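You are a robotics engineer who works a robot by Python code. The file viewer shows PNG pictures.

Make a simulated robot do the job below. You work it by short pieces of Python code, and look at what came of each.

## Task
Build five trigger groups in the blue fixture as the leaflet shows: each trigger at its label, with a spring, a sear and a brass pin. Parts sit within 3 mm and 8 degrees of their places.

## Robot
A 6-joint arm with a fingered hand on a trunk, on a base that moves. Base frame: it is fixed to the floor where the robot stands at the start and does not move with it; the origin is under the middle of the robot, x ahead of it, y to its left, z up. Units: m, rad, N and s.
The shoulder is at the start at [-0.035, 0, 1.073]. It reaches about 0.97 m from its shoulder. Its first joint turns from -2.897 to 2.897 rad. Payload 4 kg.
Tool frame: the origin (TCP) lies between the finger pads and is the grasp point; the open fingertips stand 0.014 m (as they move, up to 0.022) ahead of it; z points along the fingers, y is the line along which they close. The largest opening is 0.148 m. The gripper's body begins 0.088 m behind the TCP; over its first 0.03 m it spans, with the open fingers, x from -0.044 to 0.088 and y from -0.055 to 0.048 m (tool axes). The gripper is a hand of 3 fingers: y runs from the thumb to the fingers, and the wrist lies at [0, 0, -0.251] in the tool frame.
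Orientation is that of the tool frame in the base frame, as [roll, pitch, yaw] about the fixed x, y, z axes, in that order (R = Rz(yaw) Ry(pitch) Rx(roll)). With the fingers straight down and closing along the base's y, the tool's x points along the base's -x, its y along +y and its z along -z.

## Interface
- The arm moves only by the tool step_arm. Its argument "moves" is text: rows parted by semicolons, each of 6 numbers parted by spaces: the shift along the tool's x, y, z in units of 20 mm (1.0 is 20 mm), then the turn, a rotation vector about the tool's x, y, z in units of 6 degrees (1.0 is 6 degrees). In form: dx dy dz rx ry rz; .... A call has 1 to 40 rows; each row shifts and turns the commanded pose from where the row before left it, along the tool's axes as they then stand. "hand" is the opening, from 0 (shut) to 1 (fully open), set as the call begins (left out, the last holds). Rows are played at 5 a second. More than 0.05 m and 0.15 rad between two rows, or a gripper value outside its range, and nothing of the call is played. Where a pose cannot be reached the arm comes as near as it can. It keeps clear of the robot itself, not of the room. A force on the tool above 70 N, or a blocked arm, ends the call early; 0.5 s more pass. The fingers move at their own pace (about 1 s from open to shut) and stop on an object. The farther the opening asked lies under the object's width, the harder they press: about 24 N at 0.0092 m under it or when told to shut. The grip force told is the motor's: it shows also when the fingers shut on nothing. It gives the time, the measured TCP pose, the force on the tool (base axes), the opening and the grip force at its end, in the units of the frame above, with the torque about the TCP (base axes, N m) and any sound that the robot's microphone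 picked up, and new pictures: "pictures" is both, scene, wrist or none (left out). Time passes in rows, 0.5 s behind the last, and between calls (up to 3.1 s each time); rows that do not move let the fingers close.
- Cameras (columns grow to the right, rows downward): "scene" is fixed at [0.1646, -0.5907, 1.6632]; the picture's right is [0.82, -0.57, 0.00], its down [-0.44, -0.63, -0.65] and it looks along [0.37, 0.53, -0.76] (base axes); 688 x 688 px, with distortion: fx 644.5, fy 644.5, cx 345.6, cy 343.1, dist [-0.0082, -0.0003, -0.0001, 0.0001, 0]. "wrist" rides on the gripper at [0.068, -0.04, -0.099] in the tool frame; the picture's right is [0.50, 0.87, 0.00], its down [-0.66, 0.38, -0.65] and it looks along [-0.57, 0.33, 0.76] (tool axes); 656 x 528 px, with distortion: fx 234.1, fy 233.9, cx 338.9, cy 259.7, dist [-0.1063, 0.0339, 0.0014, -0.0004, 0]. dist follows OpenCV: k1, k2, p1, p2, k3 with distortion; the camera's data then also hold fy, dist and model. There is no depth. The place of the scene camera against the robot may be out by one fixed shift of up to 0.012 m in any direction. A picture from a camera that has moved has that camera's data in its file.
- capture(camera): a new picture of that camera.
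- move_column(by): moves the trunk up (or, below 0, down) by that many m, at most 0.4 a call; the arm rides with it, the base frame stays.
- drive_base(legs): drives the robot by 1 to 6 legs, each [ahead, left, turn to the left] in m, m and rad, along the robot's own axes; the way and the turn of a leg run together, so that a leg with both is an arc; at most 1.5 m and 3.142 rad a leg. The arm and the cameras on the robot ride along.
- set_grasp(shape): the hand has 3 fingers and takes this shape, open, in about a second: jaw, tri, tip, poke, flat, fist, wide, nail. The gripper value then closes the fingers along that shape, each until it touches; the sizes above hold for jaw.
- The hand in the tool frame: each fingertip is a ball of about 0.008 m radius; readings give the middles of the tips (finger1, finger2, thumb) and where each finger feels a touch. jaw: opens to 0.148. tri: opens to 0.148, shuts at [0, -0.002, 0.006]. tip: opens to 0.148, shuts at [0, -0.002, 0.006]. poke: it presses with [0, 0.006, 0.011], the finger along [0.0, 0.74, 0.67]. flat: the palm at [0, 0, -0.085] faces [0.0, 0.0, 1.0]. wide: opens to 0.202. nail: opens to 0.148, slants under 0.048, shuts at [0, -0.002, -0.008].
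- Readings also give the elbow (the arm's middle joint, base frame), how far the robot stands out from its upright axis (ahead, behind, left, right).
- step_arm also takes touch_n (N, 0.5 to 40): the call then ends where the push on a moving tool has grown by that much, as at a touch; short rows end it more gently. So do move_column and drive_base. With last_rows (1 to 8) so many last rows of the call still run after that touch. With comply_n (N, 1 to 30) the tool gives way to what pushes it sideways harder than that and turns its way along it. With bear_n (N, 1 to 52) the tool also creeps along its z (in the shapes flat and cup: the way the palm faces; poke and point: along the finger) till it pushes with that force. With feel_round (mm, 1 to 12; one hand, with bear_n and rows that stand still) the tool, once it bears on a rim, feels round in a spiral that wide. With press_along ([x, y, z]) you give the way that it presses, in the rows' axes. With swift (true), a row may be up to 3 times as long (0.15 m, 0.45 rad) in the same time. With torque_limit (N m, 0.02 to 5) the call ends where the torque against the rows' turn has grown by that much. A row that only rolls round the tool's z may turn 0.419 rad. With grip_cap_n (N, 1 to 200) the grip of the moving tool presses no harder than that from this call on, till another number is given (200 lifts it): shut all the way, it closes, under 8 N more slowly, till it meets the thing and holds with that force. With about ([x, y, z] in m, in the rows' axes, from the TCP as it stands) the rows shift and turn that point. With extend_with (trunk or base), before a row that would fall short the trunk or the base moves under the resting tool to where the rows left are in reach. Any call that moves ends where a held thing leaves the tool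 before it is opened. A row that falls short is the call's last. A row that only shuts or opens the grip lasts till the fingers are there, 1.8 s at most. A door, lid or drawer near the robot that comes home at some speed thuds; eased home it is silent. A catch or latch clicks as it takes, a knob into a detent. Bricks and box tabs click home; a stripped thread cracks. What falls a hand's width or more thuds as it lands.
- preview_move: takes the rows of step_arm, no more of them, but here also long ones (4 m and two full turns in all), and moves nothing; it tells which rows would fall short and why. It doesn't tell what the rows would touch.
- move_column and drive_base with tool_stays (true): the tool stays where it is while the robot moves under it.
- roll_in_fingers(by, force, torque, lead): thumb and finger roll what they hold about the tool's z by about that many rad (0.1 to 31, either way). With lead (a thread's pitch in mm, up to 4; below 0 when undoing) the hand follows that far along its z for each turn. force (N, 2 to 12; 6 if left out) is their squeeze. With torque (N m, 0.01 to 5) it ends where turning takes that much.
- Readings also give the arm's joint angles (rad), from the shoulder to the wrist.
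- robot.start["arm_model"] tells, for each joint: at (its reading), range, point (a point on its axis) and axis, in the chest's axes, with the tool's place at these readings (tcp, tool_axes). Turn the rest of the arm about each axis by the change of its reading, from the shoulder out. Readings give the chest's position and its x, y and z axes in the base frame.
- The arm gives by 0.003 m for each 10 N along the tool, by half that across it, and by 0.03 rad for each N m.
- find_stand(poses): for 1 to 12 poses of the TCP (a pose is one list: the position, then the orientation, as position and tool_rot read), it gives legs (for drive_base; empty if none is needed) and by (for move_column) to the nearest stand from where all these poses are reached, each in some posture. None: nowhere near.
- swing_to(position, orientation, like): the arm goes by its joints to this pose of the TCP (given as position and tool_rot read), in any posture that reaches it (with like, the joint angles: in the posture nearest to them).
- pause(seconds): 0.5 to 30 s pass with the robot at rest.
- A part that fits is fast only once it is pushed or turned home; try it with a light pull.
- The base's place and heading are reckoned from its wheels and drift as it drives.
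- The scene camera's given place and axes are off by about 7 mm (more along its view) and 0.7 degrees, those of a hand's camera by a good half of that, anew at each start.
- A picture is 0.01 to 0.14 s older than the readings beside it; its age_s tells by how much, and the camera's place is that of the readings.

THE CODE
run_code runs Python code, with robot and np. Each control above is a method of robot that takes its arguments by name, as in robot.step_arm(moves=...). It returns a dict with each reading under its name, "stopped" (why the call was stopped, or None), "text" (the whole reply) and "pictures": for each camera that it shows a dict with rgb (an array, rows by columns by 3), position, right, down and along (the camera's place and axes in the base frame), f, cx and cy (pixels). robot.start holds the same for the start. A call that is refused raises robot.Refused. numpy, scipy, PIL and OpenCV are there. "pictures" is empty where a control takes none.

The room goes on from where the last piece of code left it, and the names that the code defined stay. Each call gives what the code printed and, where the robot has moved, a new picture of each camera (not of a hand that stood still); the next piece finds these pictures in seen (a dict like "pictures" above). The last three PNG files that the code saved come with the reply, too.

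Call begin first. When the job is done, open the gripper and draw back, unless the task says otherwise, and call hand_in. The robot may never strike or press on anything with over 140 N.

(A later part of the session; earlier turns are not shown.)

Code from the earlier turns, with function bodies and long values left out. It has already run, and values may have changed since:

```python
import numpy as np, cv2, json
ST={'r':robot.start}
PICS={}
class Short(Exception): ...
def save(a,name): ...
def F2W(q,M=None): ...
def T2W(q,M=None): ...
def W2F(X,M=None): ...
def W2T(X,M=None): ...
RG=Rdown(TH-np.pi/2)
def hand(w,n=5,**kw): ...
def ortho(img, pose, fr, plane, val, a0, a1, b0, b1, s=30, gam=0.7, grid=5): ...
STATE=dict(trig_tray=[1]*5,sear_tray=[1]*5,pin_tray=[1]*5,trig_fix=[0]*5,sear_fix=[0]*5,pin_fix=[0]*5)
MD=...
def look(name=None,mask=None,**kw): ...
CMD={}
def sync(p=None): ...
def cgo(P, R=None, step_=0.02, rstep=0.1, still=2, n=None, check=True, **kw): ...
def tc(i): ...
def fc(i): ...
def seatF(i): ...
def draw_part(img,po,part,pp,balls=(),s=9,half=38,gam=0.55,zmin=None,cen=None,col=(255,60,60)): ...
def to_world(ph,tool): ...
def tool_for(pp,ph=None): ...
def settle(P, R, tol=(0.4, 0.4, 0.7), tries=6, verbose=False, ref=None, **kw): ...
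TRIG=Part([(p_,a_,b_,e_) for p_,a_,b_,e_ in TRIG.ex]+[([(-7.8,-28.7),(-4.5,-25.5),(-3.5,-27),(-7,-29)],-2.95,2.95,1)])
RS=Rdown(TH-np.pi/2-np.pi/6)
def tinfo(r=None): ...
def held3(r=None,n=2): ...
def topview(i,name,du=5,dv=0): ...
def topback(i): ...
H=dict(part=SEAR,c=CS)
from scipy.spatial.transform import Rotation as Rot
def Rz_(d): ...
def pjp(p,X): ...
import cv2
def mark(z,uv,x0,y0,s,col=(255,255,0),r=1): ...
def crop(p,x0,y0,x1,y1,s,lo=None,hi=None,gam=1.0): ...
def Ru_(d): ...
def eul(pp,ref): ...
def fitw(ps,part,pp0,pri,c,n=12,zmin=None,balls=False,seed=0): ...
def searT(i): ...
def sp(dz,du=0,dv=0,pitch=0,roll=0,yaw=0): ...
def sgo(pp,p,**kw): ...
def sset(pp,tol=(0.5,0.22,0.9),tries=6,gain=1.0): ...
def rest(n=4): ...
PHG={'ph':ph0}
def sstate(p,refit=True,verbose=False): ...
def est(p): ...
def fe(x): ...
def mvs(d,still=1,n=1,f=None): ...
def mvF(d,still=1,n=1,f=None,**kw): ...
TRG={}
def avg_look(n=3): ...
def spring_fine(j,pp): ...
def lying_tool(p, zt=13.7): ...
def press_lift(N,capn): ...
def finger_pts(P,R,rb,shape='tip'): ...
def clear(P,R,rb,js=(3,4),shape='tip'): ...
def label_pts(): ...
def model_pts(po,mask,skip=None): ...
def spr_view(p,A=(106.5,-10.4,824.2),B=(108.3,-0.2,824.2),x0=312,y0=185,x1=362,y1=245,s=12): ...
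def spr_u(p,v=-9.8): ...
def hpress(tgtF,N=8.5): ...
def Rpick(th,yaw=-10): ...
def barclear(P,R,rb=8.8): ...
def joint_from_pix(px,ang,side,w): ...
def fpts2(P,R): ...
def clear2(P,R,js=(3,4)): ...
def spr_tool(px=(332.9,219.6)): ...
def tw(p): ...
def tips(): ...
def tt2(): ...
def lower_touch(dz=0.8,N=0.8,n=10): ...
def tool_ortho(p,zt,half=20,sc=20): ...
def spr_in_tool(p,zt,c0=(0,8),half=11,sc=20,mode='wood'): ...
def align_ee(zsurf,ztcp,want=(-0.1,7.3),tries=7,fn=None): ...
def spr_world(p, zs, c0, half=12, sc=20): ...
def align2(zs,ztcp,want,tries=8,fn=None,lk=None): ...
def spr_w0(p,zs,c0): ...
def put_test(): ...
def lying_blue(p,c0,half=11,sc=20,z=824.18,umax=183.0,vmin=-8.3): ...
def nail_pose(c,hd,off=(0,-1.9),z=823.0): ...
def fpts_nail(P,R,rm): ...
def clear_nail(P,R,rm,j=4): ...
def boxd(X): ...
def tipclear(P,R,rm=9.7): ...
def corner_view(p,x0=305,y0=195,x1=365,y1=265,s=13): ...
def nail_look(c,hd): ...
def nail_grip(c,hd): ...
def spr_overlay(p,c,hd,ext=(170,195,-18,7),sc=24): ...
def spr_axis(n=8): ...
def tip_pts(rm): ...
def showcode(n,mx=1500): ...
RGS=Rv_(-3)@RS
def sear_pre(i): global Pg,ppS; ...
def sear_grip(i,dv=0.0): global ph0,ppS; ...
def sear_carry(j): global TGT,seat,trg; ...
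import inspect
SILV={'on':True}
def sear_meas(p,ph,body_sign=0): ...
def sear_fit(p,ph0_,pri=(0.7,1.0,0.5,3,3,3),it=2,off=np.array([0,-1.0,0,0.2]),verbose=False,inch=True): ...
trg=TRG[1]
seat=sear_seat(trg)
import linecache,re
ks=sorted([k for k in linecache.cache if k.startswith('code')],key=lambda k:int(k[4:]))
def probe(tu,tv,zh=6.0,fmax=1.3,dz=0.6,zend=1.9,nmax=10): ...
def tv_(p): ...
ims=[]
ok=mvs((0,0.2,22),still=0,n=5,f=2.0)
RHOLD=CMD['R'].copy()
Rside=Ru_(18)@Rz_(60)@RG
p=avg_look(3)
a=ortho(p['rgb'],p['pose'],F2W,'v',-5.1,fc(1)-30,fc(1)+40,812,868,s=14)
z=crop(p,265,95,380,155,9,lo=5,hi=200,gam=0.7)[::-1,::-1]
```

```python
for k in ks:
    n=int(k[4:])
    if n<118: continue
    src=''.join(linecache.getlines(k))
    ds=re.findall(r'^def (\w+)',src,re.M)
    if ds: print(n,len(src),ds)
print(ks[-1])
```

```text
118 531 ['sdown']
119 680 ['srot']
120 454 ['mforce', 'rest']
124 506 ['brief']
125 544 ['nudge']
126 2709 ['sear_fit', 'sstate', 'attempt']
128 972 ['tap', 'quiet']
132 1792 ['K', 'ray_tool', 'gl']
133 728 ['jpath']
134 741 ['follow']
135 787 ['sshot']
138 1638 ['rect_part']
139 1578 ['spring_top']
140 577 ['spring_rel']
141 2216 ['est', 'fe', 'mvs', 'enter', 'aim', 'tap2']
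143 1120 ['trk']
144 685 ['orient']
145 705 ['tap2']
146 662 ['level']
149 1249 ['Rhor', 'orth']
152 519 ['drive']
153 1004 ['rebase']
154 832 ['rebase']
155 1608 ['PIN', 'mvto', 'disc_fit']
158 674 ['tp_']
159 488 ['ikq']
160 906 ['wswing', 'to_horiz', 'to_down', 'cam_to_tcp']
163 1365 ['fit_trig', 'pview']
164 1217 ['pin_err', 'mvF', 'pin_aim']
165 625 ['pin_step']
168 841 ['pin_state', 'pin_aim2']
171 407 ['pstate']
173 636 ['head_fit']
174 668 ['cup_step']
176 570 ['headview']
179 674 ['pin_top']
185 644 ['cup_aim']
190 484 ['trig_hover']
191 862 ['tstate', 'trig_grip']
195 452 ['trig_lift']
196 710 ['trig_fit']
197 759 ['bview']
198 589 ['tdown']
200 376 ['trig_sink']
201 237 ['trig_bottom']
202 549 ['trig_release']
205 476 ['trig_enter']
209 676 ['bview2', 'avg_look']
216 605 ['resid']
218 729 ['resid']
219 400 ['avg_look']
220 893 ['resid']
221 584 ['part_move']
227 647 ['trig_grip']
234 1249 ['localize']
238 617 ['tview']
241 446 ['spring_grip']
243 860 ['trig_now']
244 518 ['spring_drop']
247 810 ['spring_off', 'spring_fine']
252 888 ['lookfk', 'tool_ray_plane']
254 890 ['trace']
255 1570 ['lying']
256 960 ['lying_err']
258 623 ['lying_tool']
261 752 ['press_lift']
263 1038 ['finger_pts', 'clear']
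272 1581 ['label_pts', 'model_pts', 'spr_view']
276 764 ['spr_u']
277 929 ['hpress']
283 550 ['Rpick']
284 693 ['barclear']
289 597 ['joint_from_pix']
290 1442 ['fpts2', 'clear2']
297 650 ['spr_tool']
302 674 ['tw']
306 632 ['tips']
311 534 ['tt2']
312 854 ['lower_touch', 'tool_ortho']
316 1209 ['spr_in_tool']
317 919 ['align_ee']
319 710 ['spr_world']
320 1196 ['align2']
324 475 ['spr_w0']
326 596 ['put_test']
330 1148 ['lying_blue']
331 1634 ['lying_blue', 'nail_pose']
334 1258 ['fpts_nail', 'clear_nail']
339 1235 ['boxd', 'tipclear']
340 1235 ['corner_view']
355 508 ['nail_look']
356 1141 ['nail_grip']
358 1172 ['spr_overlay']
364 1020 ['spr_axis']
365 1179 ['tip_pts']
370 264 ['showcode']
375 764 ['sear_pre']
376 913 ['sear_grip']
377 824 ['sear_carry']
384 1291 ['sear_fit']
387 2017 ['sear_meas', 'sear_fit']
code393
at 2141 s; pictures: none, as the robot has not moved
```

```python
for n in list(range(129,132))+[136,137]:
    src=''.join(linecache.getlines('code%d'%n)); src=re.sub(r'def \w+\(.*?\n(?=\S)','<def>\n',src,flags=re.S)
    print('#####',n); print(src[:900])
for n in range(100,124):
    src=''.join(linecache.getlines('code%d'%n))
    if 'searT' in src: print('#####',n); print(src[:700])
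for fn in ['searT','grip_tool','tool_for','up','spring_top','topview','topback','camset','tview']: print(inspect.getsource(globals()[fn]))
save(np.ascontiguousarray(crop(p,40,100,250,165,6,lo=0,hi=150,gam=0.6)[::-1,::-1]),'b.png')
```

```text
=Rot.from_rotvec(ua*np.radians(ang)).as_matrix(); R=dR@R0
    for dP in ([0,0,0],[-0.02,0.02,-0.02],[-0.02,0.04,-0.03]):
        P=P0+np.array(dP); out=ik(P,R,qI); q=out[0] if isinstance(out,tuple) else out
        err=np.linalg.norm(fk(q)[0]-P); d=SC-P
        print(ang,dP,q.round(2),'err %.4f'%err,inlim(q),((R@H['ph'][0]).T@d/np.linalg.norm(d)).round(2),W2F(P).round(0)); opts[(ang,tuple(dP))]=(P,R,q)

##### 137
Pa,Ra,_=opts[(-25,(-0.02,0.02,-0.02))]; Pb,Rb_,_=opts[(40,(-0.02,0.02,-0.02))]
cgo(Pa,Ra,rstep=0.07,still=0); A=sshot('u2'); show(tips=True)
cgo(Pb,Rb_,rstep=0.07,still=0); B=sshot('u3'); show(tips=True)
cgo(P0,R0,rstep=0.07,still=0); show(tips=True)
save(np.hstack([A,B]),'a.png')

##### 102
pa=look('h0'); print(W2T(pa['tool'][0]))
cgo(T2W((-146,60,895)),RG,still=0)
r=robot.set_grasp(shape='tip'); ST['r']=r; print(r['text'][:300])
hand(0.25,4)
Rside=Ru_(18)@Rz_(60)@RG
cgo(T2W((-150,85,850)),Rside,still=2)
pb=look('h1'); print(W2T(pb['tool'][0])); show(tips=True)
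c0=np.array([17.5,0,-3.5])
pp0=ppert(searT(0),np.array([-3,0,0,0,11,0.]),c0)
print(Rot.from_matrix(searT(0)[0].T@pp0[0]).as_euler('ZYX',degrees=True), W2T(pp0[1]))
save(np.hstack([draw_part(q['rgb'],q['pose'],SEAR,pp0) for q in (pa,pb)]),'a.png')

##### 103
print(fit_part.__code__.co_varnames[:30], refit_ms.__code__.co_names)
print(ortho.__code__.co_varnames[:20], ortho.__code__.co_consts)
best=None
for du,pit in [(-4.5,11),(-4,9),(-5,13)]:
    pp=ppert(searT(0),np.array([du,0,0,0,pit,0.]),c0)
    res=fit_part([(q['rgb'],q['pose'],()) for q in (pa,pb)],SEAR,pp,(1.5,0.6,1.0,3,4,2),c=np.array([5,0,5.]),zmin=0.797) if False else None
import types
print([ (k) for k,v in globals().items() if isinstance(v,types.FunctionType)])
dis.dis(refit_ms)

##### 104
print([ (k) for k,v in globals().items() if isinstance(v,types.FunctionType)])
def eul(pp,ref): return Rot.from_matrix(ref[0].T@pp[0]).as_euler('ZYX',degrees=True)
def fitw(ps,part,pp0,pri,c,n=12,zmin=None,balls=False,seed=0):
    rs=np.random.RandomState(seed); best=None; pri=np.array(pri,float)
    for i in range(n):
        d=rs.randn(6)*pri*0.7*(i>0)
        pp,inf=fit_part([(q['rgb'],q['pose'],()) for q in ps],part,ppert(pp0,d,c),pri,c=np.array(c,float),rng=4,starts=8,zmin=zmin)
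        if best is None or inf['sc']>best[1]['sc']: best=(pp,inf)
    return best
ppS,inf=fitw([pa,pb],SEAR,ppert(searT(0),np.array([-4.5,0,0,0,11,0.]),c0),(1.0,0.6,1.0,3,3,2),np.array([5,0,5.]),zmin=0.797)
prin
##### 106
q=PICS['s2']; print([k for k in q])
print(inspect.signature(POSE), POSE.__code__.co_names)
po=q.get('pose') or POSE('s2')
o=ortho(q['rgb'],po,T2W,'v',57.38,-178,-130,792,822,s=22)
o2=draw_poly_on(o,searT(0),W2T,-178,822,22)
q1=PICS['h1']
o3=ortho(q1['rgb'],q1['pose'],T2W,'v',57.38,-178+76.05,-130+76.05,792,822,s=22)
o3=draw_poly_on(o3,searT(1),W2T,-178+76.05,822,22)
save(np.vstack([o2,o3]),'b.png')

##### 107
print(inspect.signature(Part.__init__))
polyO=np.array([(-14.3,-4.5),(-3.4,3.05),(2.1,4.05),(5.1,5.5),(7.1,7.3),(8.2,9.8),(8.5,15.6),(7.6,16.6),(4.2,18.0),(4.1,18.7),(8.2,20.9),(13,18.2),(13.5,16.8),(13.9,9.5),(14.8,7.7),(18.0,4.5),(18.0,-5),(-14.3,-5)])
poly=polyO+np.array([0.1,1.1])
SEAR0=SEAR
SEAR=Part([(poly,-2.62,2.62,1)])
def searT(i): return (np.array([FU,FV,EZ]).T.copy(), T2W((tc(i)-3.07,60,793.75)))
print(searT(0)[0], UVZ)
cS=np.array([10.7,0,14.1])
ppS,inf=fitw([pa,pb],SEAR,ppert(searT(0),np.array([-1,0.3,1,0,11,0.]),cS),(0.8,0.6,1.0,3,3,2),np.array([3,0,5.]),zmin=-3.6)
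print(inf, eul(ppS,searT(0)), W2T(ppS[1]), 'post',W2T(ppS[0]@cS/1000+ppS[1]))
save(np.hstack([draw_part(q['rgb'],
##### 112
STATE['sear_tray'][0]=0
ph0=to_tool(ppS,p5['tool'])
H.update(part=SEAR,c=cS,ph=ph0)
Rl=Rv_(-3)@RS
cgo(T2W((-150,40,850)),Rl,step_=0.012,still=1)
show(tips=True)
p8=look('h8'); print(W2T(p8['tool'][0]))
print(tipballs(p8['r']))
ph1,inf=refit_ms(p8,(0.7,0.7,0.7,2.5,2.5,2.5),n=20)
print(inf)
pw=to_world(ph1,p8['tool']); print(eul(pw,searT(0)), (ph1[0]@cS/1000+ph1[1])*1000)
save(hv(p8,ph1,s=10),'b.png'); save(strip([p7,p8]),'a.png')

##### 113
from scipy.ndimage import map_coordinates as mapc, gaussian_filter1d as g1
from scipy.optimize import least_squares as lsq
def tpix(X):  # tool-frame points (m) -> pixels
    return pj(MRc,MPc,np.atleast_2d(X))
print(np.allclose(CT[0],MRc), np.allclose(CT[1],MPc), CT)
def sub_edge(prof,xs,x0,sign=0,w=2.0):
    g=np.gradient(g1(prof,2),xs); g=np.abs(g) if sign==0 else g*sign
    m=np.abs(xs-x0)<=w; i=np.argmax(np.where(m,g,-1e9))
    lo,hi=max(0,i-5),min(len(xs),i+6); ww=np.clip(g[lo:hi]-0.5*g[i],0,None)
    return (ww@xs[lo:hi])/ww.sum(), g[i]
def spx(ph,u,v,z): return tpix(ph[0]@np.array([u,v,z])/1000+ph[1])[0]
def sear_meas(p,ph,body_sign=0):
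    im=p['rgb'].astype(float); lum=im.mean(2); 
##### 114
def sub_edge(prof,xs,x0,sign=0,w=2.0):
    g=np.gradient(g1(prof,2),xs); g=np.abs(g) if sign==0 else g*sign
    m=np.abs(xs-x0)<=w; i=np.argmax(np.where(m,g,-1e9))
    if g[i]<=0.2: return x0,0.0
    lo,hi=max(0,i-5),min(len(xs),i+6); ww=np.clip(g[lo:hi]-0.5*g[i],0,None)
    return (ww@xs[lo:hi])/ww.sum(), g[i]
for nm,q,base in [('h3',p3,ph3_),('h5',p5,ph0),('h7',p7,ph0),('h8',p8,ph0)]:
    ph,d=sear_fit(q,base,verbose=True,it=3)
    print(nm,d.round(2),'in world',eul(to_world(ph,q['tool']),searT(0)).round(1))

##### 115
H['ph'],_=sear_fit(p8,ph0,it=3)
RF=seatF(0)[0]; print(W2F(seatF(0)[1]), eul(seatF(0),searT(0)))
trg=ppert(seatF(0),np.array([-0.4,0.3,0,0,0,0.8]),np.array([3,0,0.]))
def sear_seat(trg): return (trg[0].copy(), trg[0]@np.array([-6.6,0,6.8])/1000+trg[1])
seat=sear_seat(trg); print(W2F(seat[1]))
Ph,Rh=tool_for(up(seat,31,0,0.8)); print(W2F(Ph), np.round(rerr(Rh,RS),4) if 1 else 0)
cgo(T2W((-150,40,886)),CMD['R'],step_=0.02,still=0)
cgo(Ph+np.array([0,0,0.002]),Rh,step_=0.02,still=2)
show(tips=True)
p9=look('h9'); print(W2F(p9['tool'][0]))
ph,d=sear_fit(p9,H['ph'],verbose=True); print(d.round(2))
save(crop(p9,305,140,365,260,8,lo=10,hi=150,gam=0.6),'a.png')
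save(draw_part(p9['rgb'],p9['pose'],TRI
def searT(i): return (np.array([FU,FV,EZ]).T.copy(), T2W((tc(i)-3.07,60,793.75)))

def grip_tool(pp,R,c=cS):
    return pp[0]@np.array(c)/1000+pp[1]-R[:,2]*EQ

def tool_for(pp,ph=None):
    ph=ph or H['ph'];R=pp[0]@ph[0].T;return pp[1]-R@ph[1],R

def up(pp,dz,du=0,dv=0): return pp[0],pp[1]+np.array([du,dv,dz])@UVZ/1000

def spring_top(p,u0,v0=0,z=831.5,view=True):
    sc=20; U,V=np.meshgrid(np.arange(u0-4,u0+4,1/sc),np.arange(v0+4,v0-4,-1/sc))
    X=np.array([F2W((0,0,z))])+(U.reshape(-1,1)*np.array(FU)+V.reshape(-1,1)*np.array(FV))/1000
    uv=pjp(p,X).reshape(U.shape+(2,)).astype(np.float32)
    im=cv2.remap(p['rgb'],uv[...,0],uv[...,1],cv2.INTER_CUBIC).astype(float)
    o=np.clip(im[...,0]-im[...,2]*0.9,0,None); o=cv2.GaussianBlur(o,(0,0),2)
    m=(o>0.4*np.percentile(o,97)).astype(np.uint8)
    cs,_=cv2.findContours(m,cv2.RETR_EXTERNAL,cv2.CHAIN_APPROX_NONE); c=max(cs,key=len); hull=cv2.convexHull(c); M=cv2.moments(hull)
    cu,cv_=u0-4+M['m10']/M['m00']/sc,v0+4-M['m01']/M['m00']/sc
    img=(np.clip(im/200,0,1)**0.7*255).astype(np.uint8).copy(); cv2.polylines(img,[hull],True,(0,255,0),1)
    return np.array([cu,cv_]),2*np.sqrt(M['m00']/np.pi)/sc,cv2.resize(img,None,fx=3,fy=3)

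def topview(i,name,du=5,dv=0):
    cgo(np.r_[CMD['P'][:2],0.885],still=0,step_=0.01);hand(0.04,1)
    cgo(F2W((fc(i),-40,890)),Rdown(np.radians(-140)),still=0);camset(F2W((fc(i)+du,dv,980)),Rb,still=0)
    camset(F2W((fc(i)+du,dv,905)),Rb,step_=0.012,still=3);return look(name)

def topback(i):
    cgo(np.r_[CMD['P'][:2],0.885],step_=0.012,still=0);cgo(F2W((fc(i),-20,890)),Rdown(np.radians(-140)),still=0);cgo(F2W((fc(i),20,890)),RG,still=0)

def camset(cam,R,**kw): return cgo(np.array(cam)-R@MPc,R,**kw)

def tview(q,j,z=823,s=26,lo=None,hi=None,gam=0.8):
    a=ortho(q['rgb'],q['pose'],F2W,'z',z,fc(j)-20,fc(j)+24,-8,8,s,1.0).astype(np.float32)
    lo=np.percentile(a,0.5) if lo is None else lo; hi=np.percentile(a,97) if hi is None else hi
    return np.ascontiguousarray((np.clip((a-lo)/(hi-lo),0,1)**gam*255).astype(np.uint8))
at 2141 s; pictures: b.png
```

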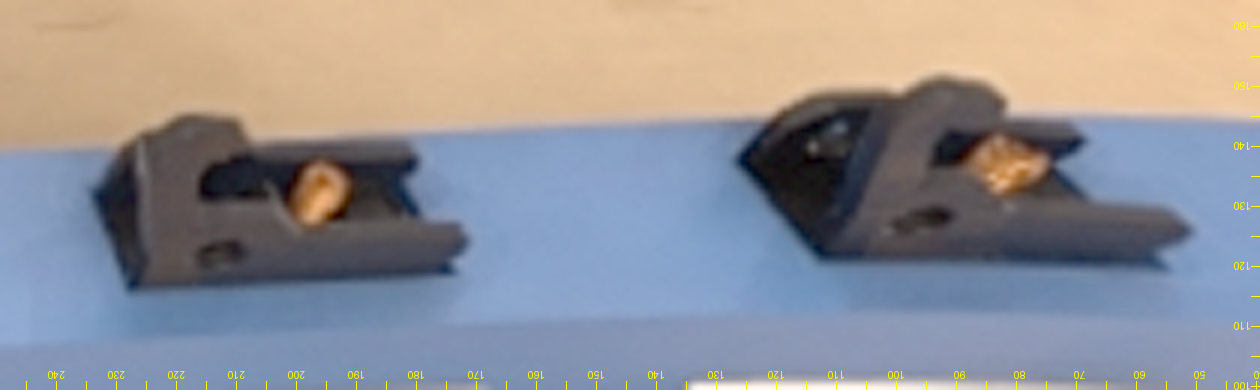

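```python
PICS['side1']=p
SILV['on']=False
seat=searT(1)
cgo(F2W((fc(1),50,895)),RGS,step_=0.01,rstep=0.07,still=0); assert held3(n=3)
Ph,Rh=tool_for(sp(30,0,0)); print(W2T(Ph))
cgo(Ph,Rh,step_=0.012,still=2); assert held3(n=3)
p=avg_look(3); ph,d=sear_fit(p,PHG['ph'],verbose=True,it=3,inch=False); print(d.round(2)); H['ph']=ph; PHG['ph']=ph; sstate(p)
sgo(sp(14,0,0),p,step_=0.005,still=1)
p,e=sset(sp(11,0,0),gain=0.7,tol=(0.5,0.3,1.0)); print(e.round(2),tinfo())
p=avg_look(2); save(crop(p,305,150,365,270,8,lo=5,hi=230,gam=0.7),'a.png')
```

```text
[-68.6485  59.9059 845.7277]
res [ 0.02 -0.24  0.04 -0.4   0.01  0.56 -0.01  0.31 -0.03 -0.04 -0.01  0.16  0.   -0.21] [ 0.13 -0.15  0.08 -0.21] [0.61 0.6 ]
[ 0.56  0.1   0.28  2.54  0.69 -1.99]
  pocket [-0.5  -0.52 28.27] hole [-0.49 -0.14 28.27] v nose 0.17 head -0.12 ypr [-1.6  0.  -0.8] Fz 0.2
  pocket [ 0.14 -0.37 14.7 ] hole [ 0.13 -0.42 14.59] v nose -0.53 head -0.20 ypr [ 0.3 -0.5 -0.5] Fz -0.5
  pocket [ 0.75 -1.25 12.43] hole [ 0.73 -1.15 12.23] v nose -1.13 head -0.92 ypr [-0.4 -0.9 -0.8] Fz 0.8
  pocket [-0.04 -0.39 11.18] hole [-0.07 -0.17 10.87] v nose -0.06 head 0.13 ypr [-0.9 -1.4 -1.2] Fz -0.1
[-0.02  0.25  0.13] t 2150.7 r [9.3 8.5 8.8] w 3.4 gf 4.5 touch [[3.6, 0.6, 6.0], [-3.1, 1.0, 6.0], [0.7, -3.9, 5.8]]
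at 2151 s; pictures: scene, wrist, a.png
```

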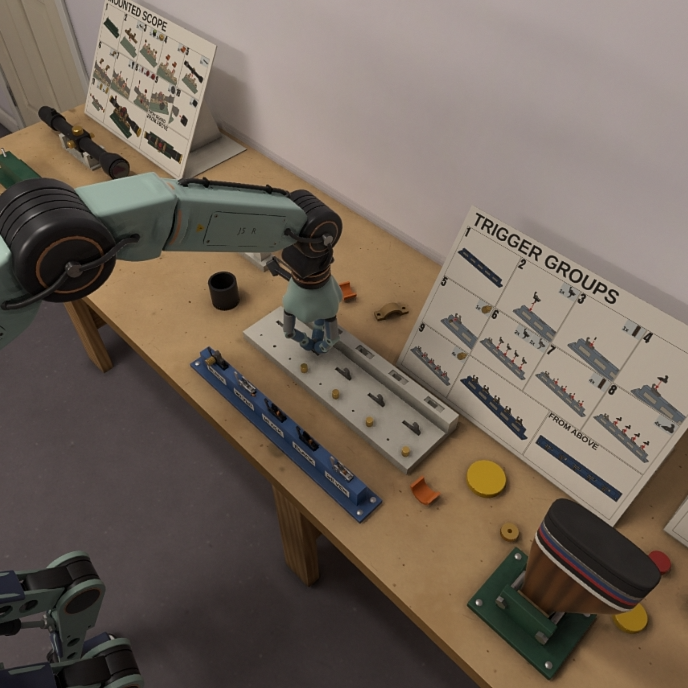

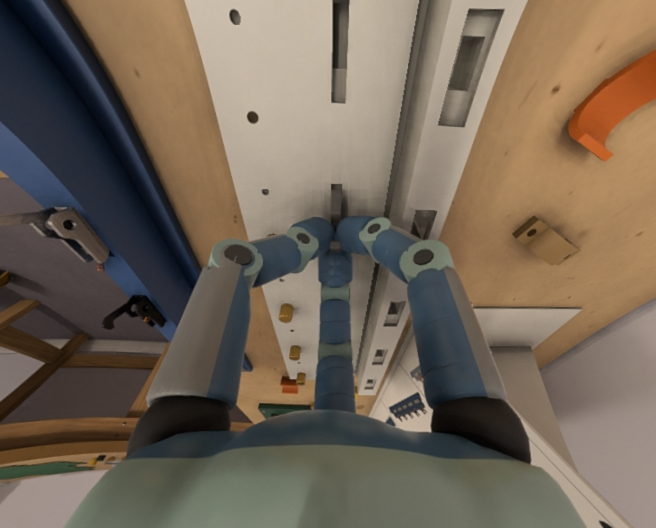

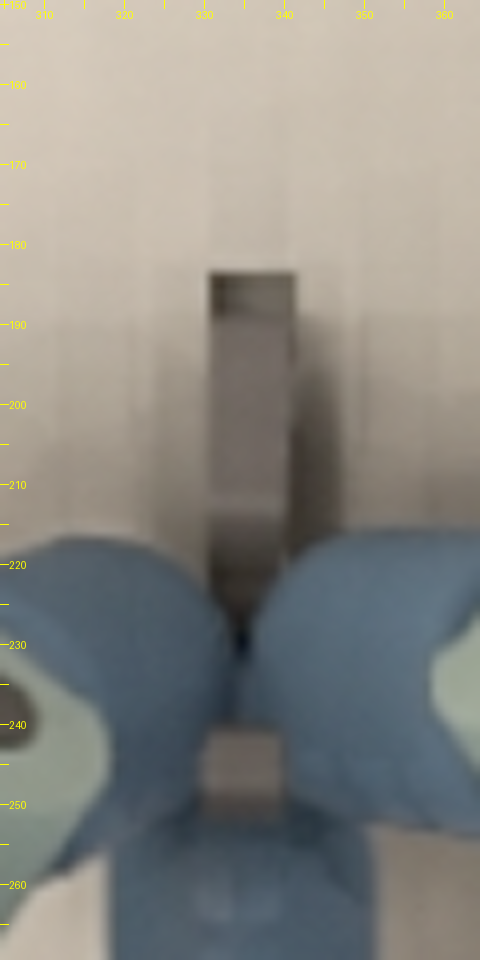

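```python
print(pjp(p,T2W(np.array([[tc(1)-17.7,57,796.54],[tc(1)-17.7,63,796.54],[tc(1)-18.7,60,796.54],[tc(1)+17.7,60,796.54]]))).round(1))
x=est(look())
for k in range(10):
    if x['z']<0.6: break
    ok=mvs((np.clip(0-x['u'],-1,1)*0.5,np.clip(0.15-x['v'],-0.6,0.6)*0.6,-min(1.8,x['z']+0.4)),still=2,n=2,f=1.5)
    p=look(); x=est(p); print(ok,fe(x))
    if not ok: break
print(rest(3),tinfo()); save(crop(p,305,150,365,270,8,lo=5,hi=230,gam=0.7),'a.png')
```

```text
[[330.9 185.4]
 [341.3 185.7]
 [336.1 184. ]
 [334.9 235.2]]
True u -0.02 v -0.08 z 9.49 | vp -0.51 head 0.18 mid -0.05 nose -0.09 pitch -0.9 tcp [-64.01 143.07 824.93]
True u -0.51 v 0.08 z 7.24 | vp -0.17 head 0.21 mid 0.10 nose 0.09 pitch 0.9 tcp [-63.69 143.09 822.72]
True u -0.47 v 0.47 z 6.34 | vp 0.25 head 0.85 mid 0.24 nose -0.03 pitch 1.1 tcp [-63.53 143.74 821.83]
True u -0.27 v 0.43 z 4.12 | vp 0.16 head 0.79 mid 0.26 nose 0.05 pitch 1.0 tcp [-63.43 143.68 819.6 ]
True u 0.28 v 0.35 z 3.06 | vp 0.05 head 0.74 mid 0.17 nose -0.06 pitch 0.8 tcp [-62.94 143.71 818.54]
True u 0.68 v 0.38 z 0.42 | vp 0.09 head 0.78 mid 0.16 nose -0.09 pitch -1.4 tcp [-63.52 143.68 815.87]
[ 0.05 -0.08  0.15] t 2157.6 r [9.3 8.5 8.8] w 3.4 gf 3.5 touch [[3.0, 1.3, 6.7], [-2.8, 0.9, 5.2], [1.5, -4.7, 5.5]]
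at 2158 s; pictures: scene, wrist, a.png
```

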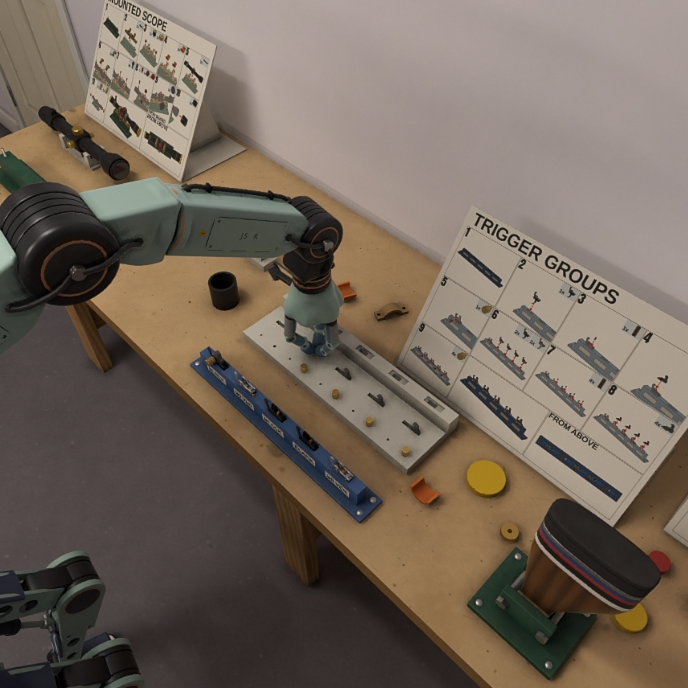

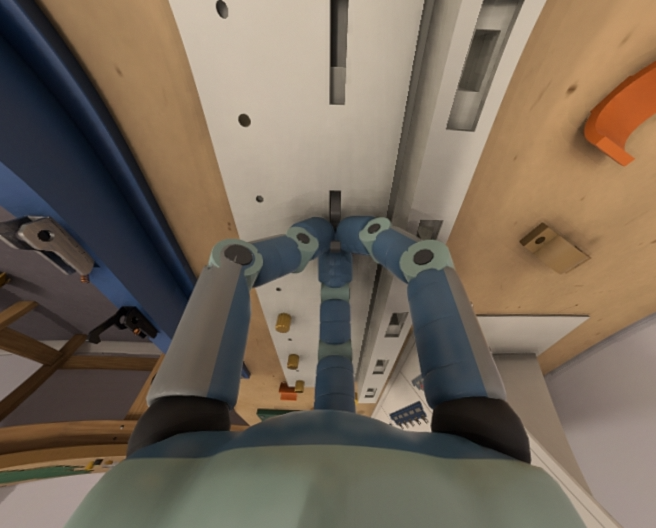

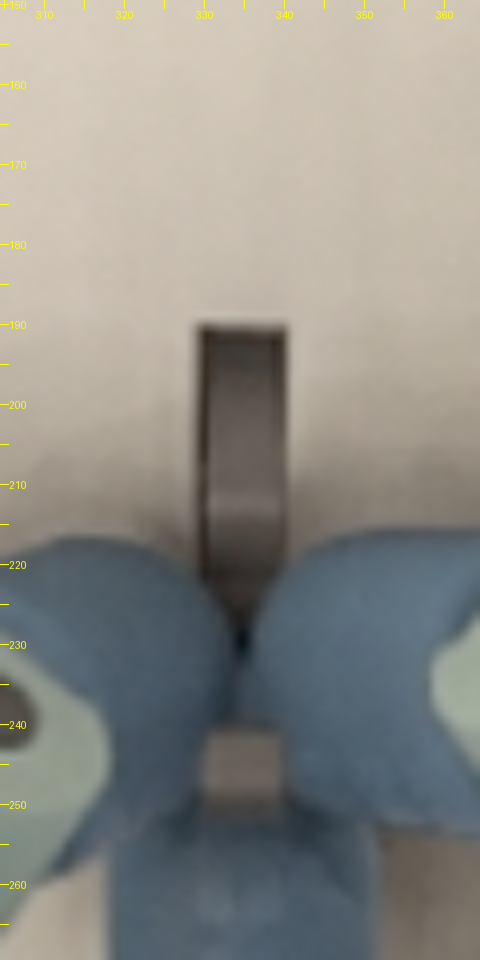

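```python
f0=rest(4)
for k in range(6):
    ok=mvs((0,0,-0.5),still=0,n=1,f=3.0); f=rest(4)-f0; p=look(); x=est(p); print(ok,fe(x),f.round(2))
    if f[2]>0.8 or not ok: break
hand(0.07,3); 
if ST['r']['stopped']: print(ST['r']['stopped']); sync()
hand(0.11,2); print(tinfo())
mvF((0,0,12),n=4,f=2.0,still=0); mvF((0,0,25),n=2,still=2)
p=avg_look(2); STATE['sear_tray'][1]=1
save(crop(p,305,150,365,270,8,lo=5,hi=230,gam=0.7),'a.png'); print(STATE)
```

```text
True u 0.98 v 0.42 z -0.42 | vp 0.28 head 0.79 mid 0.15 nose -0.13 pitch -1.6 tcp [-63.39 143.67 815.01] [ 0.23  0.32 -0.02]
True u 0.97 v 0.51 z -0.44 | vp 0.55 head 0.82 mid 0.18 nose -0.14 pitch -1.6 tcp [-63.39 143.67 814.99] [-0.15  0.16 -0.14]
True u 0.98 v 0.44 z -0.41 | vp 0.31 head 0.82 mid 0.16 nose -0.14 pitch -1.7 tcp [-63.41 143.67 815.  ] [-0.16 -0.07  0.08]
True u 1.58 v 0.35 z -1.22 | vp 0.26 head 0.63 mid 0.13 nose -0.10 pitch -2.0 tcp [-62.97 143.62 814.18] [-0.1  -0.03  0.5 ]
True u 1.45 v 0.34 z -1.24 | vp 0.17 head 0.67 mid 0.13 nose -0.10 pitch -1.6 tcp [-62.97 143.62 814.18] [-0.46  0.2   0.71]
True u 1.14 v 0.31 z -1.50 | vp 0.36 head 0.43 mid 0.14 nose -0.01 pitch -1.9 tcp [-63.5  143.46 813.89] [-0.11 -0.22  2.1 ]
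t 2170.3 r [16.9 16.  16. ] w 16.1 gf 0.0 touch None
{'trig_tray': [0, 0, 0, 0, 0], 'sear_tray': [0, 1, 1, 1, 1], 'pin_tray': [0, 1, 1, 1, 1], 'trig_fix': [1, 1, 1, 1, 1], 'sear_fix': [1, 0, 0, 0, 0], 'pin_fix': [1, 0, 0, 0, 0]}
at 2173 s; pictures: scene, wrist, a.png
```

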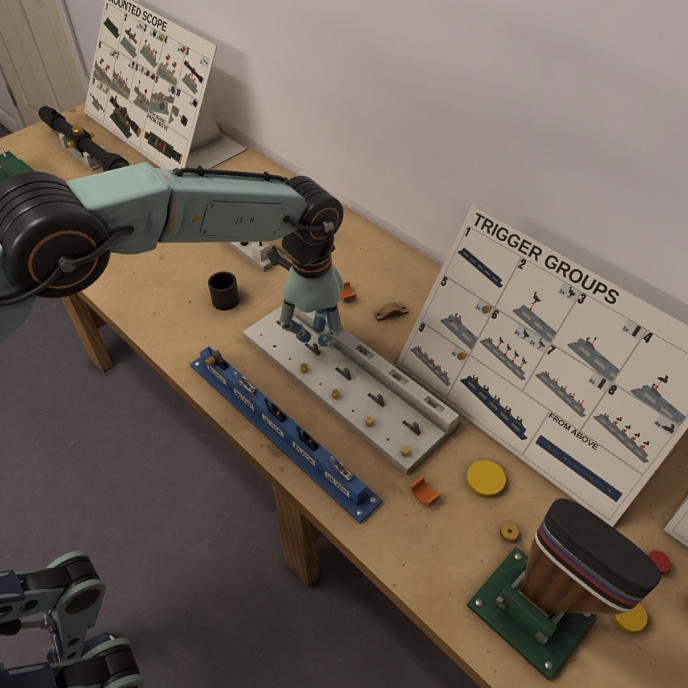

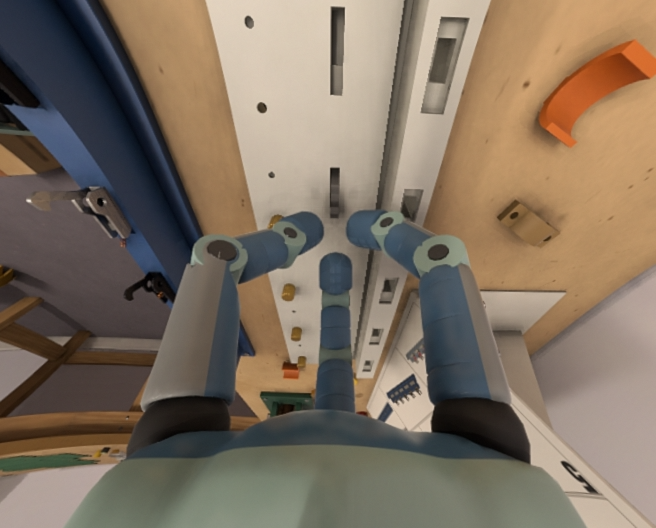

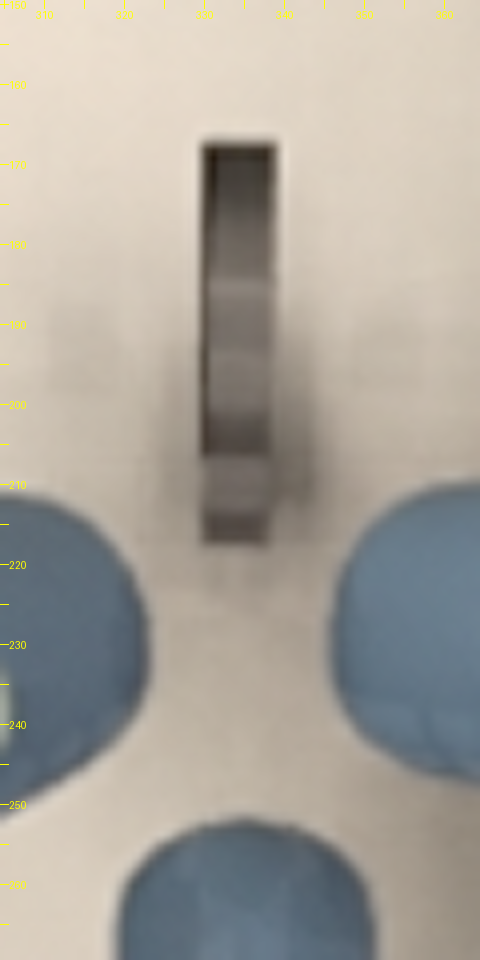

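```python
q=topview(1,'tv1b',du=16); q=avg_look(3); PICS['tv1b']=q; print(W2F(q['pose'][1]).round(1),W2F(q['tool'][0]).round(1),q['q'])
a=ortho(q['rgb'],q['pose'],F2W,'z',824.2,-92,-38,-13,13,22,0.7)
save(a,'a.png')
pp,inf=fitw([q,PICS['side1']],TRIG,TRG[1],(1.2,0.5,0.6,1.5,2.5,1.5),np.array([3,0,5.]),zmin=0.5,n=8)
print((W2F(pp[1])-[fc(1)-1.1,0,MD['bz']]).round(2),eul(pp,seatF(1)).round(1),inf['inl'],inf['n'],'was',(W2F(TRG[1][1])-[fc(1)-1.1,0,MD['bz']]).round(2),eul(TRG[1],seatF(1)).round(1))
save(np.hstack([draw_part(k['rgb'],k['pose'],TRIG,pp,s=7,half=45,zmin=0.5,gam=0.7) for k in (q,PICS['side1'])]),'b.png')
```

```text
[-59.3   1.  906. ] [-61.9 -79.6 807.2] {'n': 151, 'inl': 0.89, 'd': [0.0, 0.2, -0.6, 0.3, 0.8, -1.3], 'sd': [0.16, 0.9, 0.2]}
[ 0.4  -0.2   0.07] [ 0.4 -2.8 -0.6] 0.43 796 was [ 1.2  -0.05  0.  ] [0. 0. 0.]
at 2182 s; pictures: scene, wrist, a.png, b.png
```

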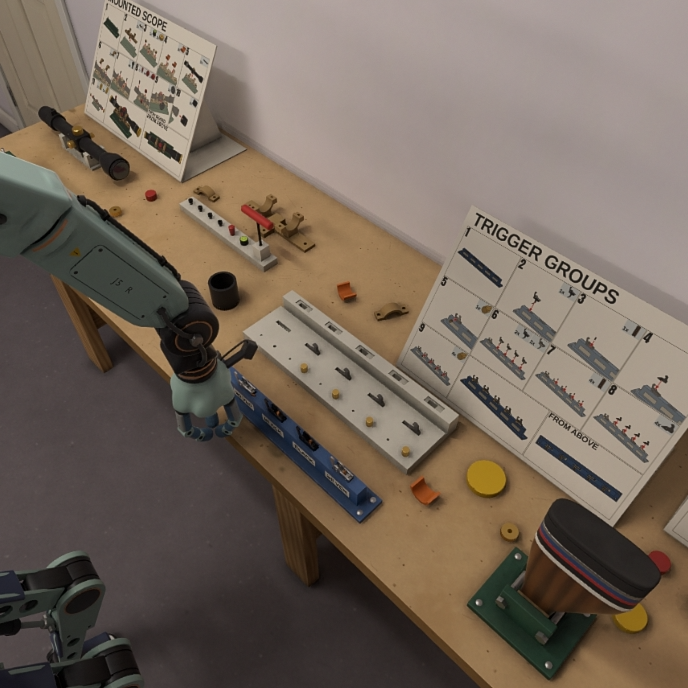

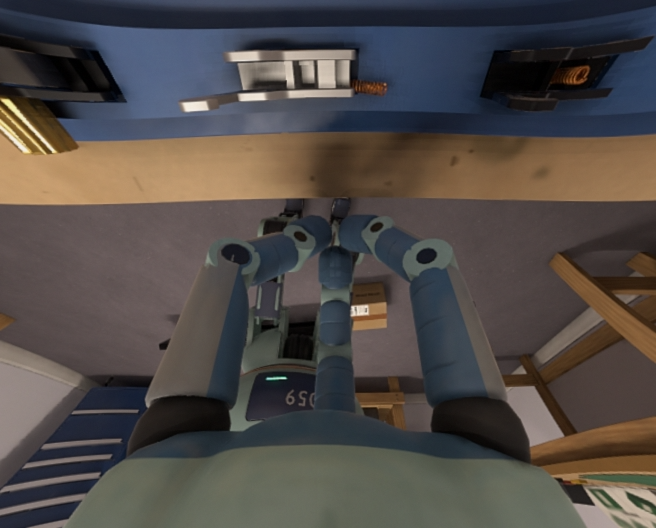

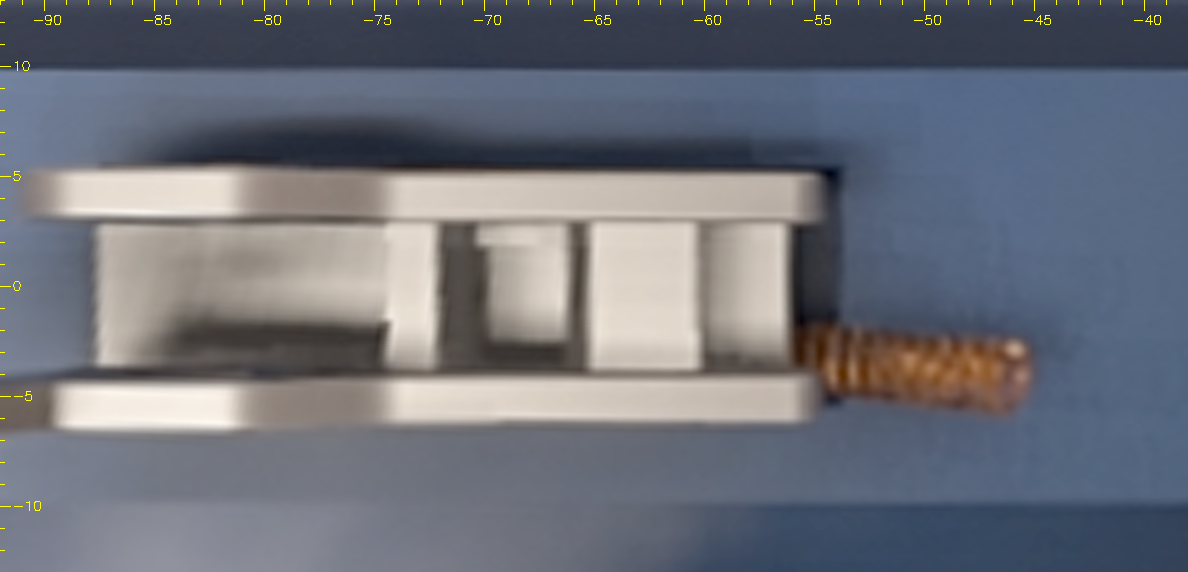

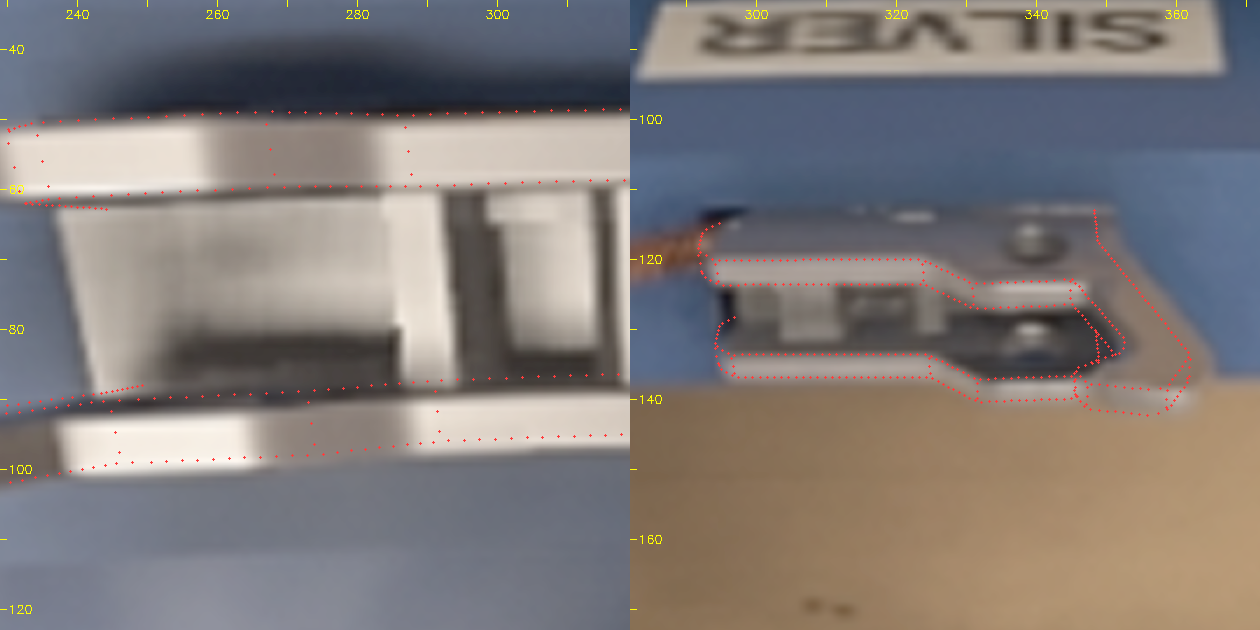

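```python
s1=PICS['side1']; print(W2F(s1['pose'][1]).round(1))
def cyl_pts(A,B,r=1.72,n=24):
    A=np.array(A,float);B=np.array(B,float); d=(B-A)/np.linalg.norm(B-A); e1=np.cross(d,[0,0,1.]) if abs(d[2])<0.95 else np.cross(d,[0,1.,0]); e1/=np.linalg.norm(e1); e2=np.cross(d,e1)
    return np.array([Q+r*(np.cos(a)*e1+np.sin(a)*e2) for Q in (A,B) for a in np.linspace(0,6.283,n)])
def cyl_view(p,A,B,half=16,s=16,lo=0,hi=200,gam=0.7):
    uv=pjp(p,F2W(cyl_pts(A,B))); c=uv.mean(0).round().astype(int); x0,y0=c[0]-int(half*1.4),c[1]-half
    z=crop(p,x0,y0,x0+int(half*2.8),y0+2*half,s,lo=lo,hi=hi,gam=gam).copy()
    cv2.polylines(z,[cv2.convexHull(((uv-[x0,y0]+0.5)*s).astype(np.int32))],True,(0,255,0),1); return z
def cop(p):
    f=p['rgb'].astype(float); return (f[...,0]-f[...,2])/(f[...,0]+f[...,2]+10)
def cyl_fit(ps,B0,az0,el0,umin=-54.2):
    # fit by the copper mask, only the part right of umin
    from scipy.optimize import minimize
    data=[]
    for p in ps:
        c=pjp(p,F2W(np.array([B0])))[0].round().astype(int); x0,y0=c[0]-40,c[1]-25
        m=cv2.resize(cop(p)[y0:y0+50,x0:x0+80].astype(np.float32),None,fx=4,fy=4,interpolation=cv2.INTER_CUBIC); data.append((p,x0,y0,np.clip(m-0.02,-0.15,0.15)))
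    def ends(x):
        d=np.array([np.cos(np.radians(x[4]))*np.cos(np.radians(x[3])),np.cos(np.radians(x[4]))*np.sin(np.radians(x[3])),np.sin(np.radians(x[4]))]); return x[:3]-10.4*d,x[:3],d
    def f(x):
        A,B,d=ends(x); t=0
        for p,x0,y0,m in data:
            uv=(pjp(p,F2W(cyl_pts(B-7.5*d,B)))-[x0,y0]+0.5)*4-0.5; M=np.zeros(m.shape,np.uint8); cv2.fillConvexPoly(M,cv2.convexHull((uv*16).astype(np.int32)),255,cv2.LINE_AA,4); t-=(M*m).sum()/M.sum()
        return t
    best=min([minimize(f,np.r_[B0,az0,el0]+np.random.RandomState(k).randn(5)*[0.5,0.3,1,3,6]*(k>0),method='Nelder-Mead',options=dict(initial_simplex=None,xatol=0.02,fatol=1e-5)) for k in range(1)],key=lambda r:r.fun)
    return ends(best.x),best.x
ims=[]
for A,B in [((-55.8,-3.3,824.2),(-45.4,-4.1,824.2)),((-56.2,-3.3,823.3),(-46.1,-3.9,826.5))]:
    ims.append(np.hstack([cyl_view(q,A,B,half=18,s=12),cyl_view(s1,A,B,half=12,s=18)[:432,:600]]))
save(np.vstack(ims),'a.png')
```

```text
[-81.6 -72.3 961.8]
at 2182 s; pictures: a.png
```

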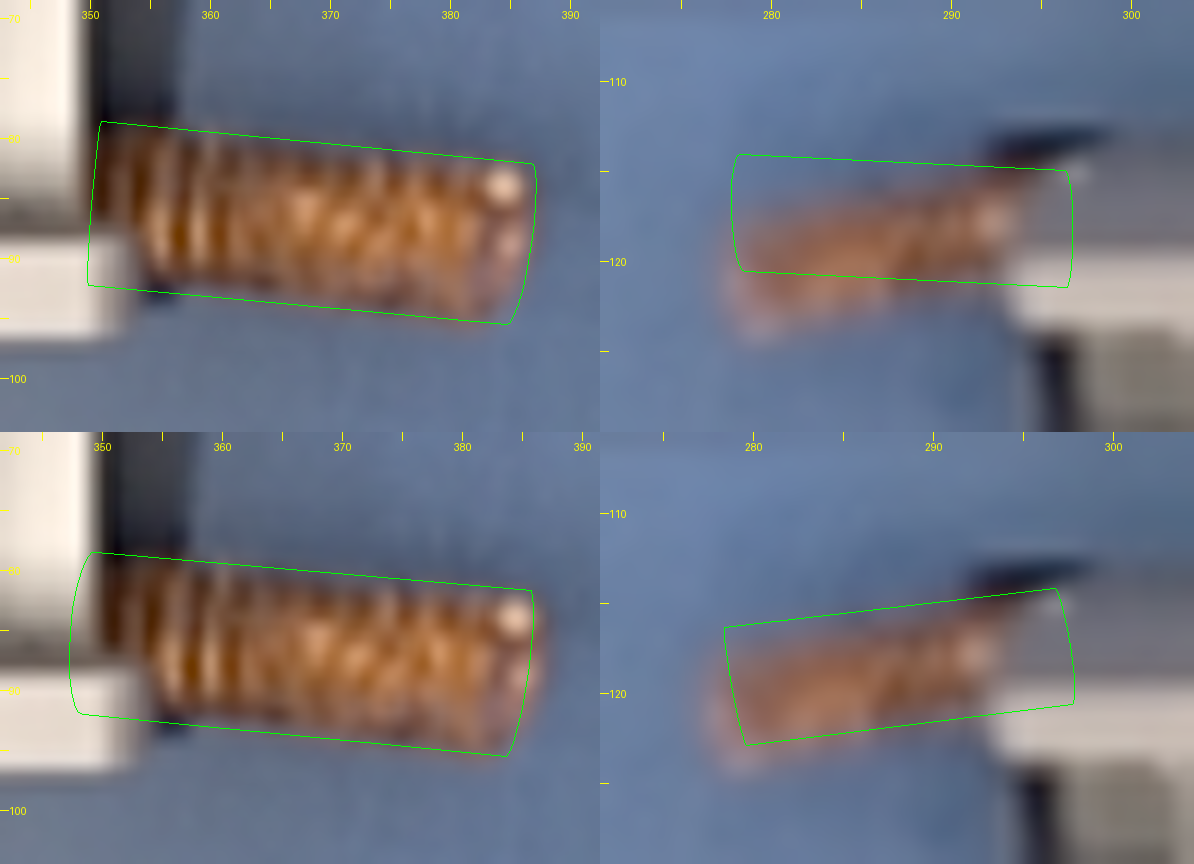

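```python
ims=[]
for A,B in [((-55.6,-3.25,823.3),(-46.1,-3.8,827.6)),((-55.3,-3.25,823.2),(-46.2,-3.8,828.3))]:
    ims.append(np.hstack([cyl_view(q,A,B,half=18,s=12),cyl_view(s1,A,B,half=12,s=18)[:432,:600]]))
save(np.vstack(ims),'a.png')
topback(1)
hand(0.45,5); T_=tips(); print(T_)
cgo(F2W((-35-np.hypot(*T_[1,:2]),0,880)),RS,step_=0.012,still=2); p=avg_look(2); print(W2F(p['tool'][0]).round(2))
def tipsF(p): return np.array([W2F(p['tool'][0]+p['tool'][1]@t/1000) for t in tips()])
print(tipsF(p).round(1))
```

```text
[[ 35.1  19.5   6.1]
 [-35.8  20.    5.7]
 [ -0.3 -40.9   6.5]]
[-76.97   0.31 880.37]
[[-97.6  34.7 874.2]
 [-36.   -0.3 874.7]
 [-97.2 -35.3 873.9]]
at 2192 s; pictures: scene, wrist, a.png
```

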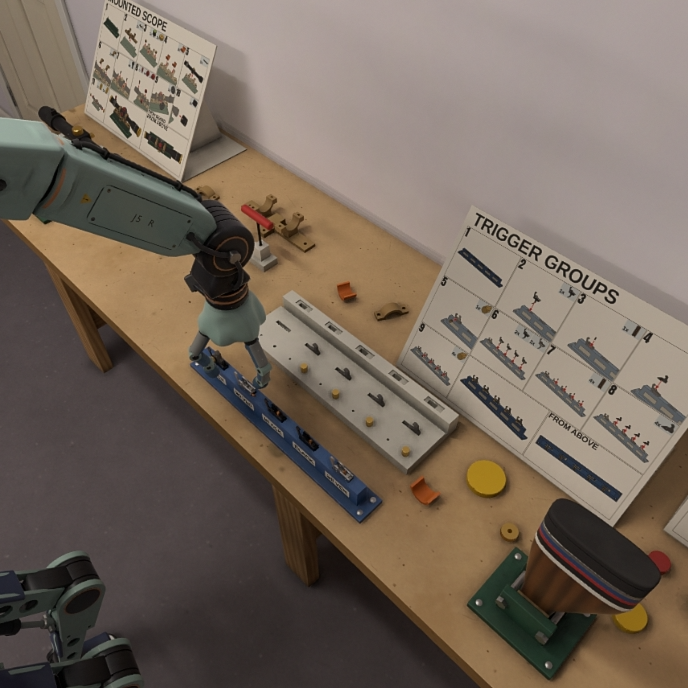

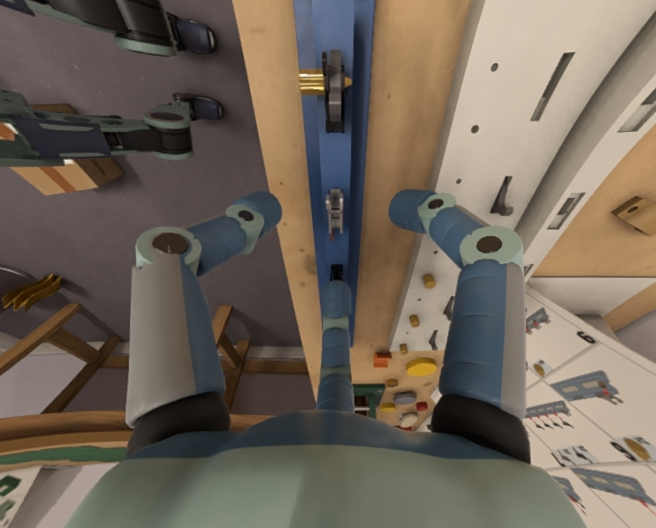

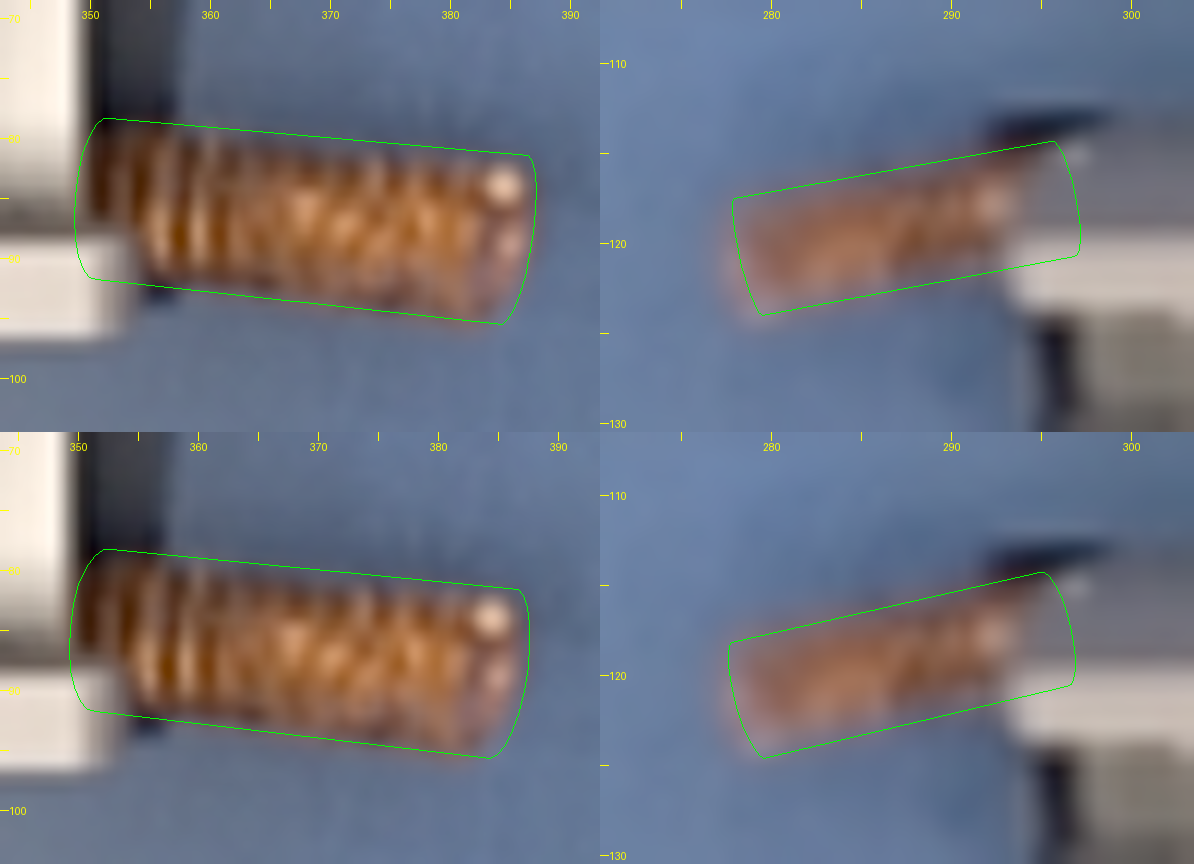

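```python
RDr=Rz_(15)@RG
TB=np.mean([ (hand(0.45,1),tips())[1] for k in range(4)],0)[1]; print(TB)
def ballP(b,R=None): 
    R=RDr if R is None else R
    return F2W(b)-R@TB/1000
def ballF(p): return W2F(p['tool'][0]+p['tool'][1]@TB/1000)
cgo(ballP((-37,1,875)),RDr,step_=0.012,still=0)
try:
    cgo(ballP((-37,1,842)),RDr,step_=0.006,still=1,touch_n=2)
    p,e=settle(ballP((-37,1,835.5)),RDr,tol=(0.8,0.8,1.0),step_=0.003,tries=3,ref=TB/1000,touch_n=2)
except Short: print('short'); p=sync()
print(ballF(p).round(2),p['q']['inl'],tt2())
f0=rest(3)
for k in range(9):
    ok=mvF((0,0,-0.7),n=1,still=1,f=3); fo=rest(2)-f0; p=look(); print(ok,fo.round(2),ballF(p).round(2),tw(p))
    if fo[2]>0.6 or not ok: break
p=avg_look(2); save(crop(p,290,235,385,325,9,gam=0.7),'a.png')
```

```text
[-35.8  20.    5.7]
[-37.25   0.66 835.16] 0.86 None
True [-0.02 -0.23 -0.13] [-37.95   1.31 834.42] []
True [ 0.21 -0.01 -0.33] [-37.97   1.32 834.4 ] []
True [-0.43  0.32  0.18] [-37.96   1.28 833.48] []
True [-0.11 -0.04  1.79] [-37.92   1.26 833.1 ] [None, [-39.5, 3.4, 823.9], None]
at 2205 s; pictures: scene, wrist, a.png
```

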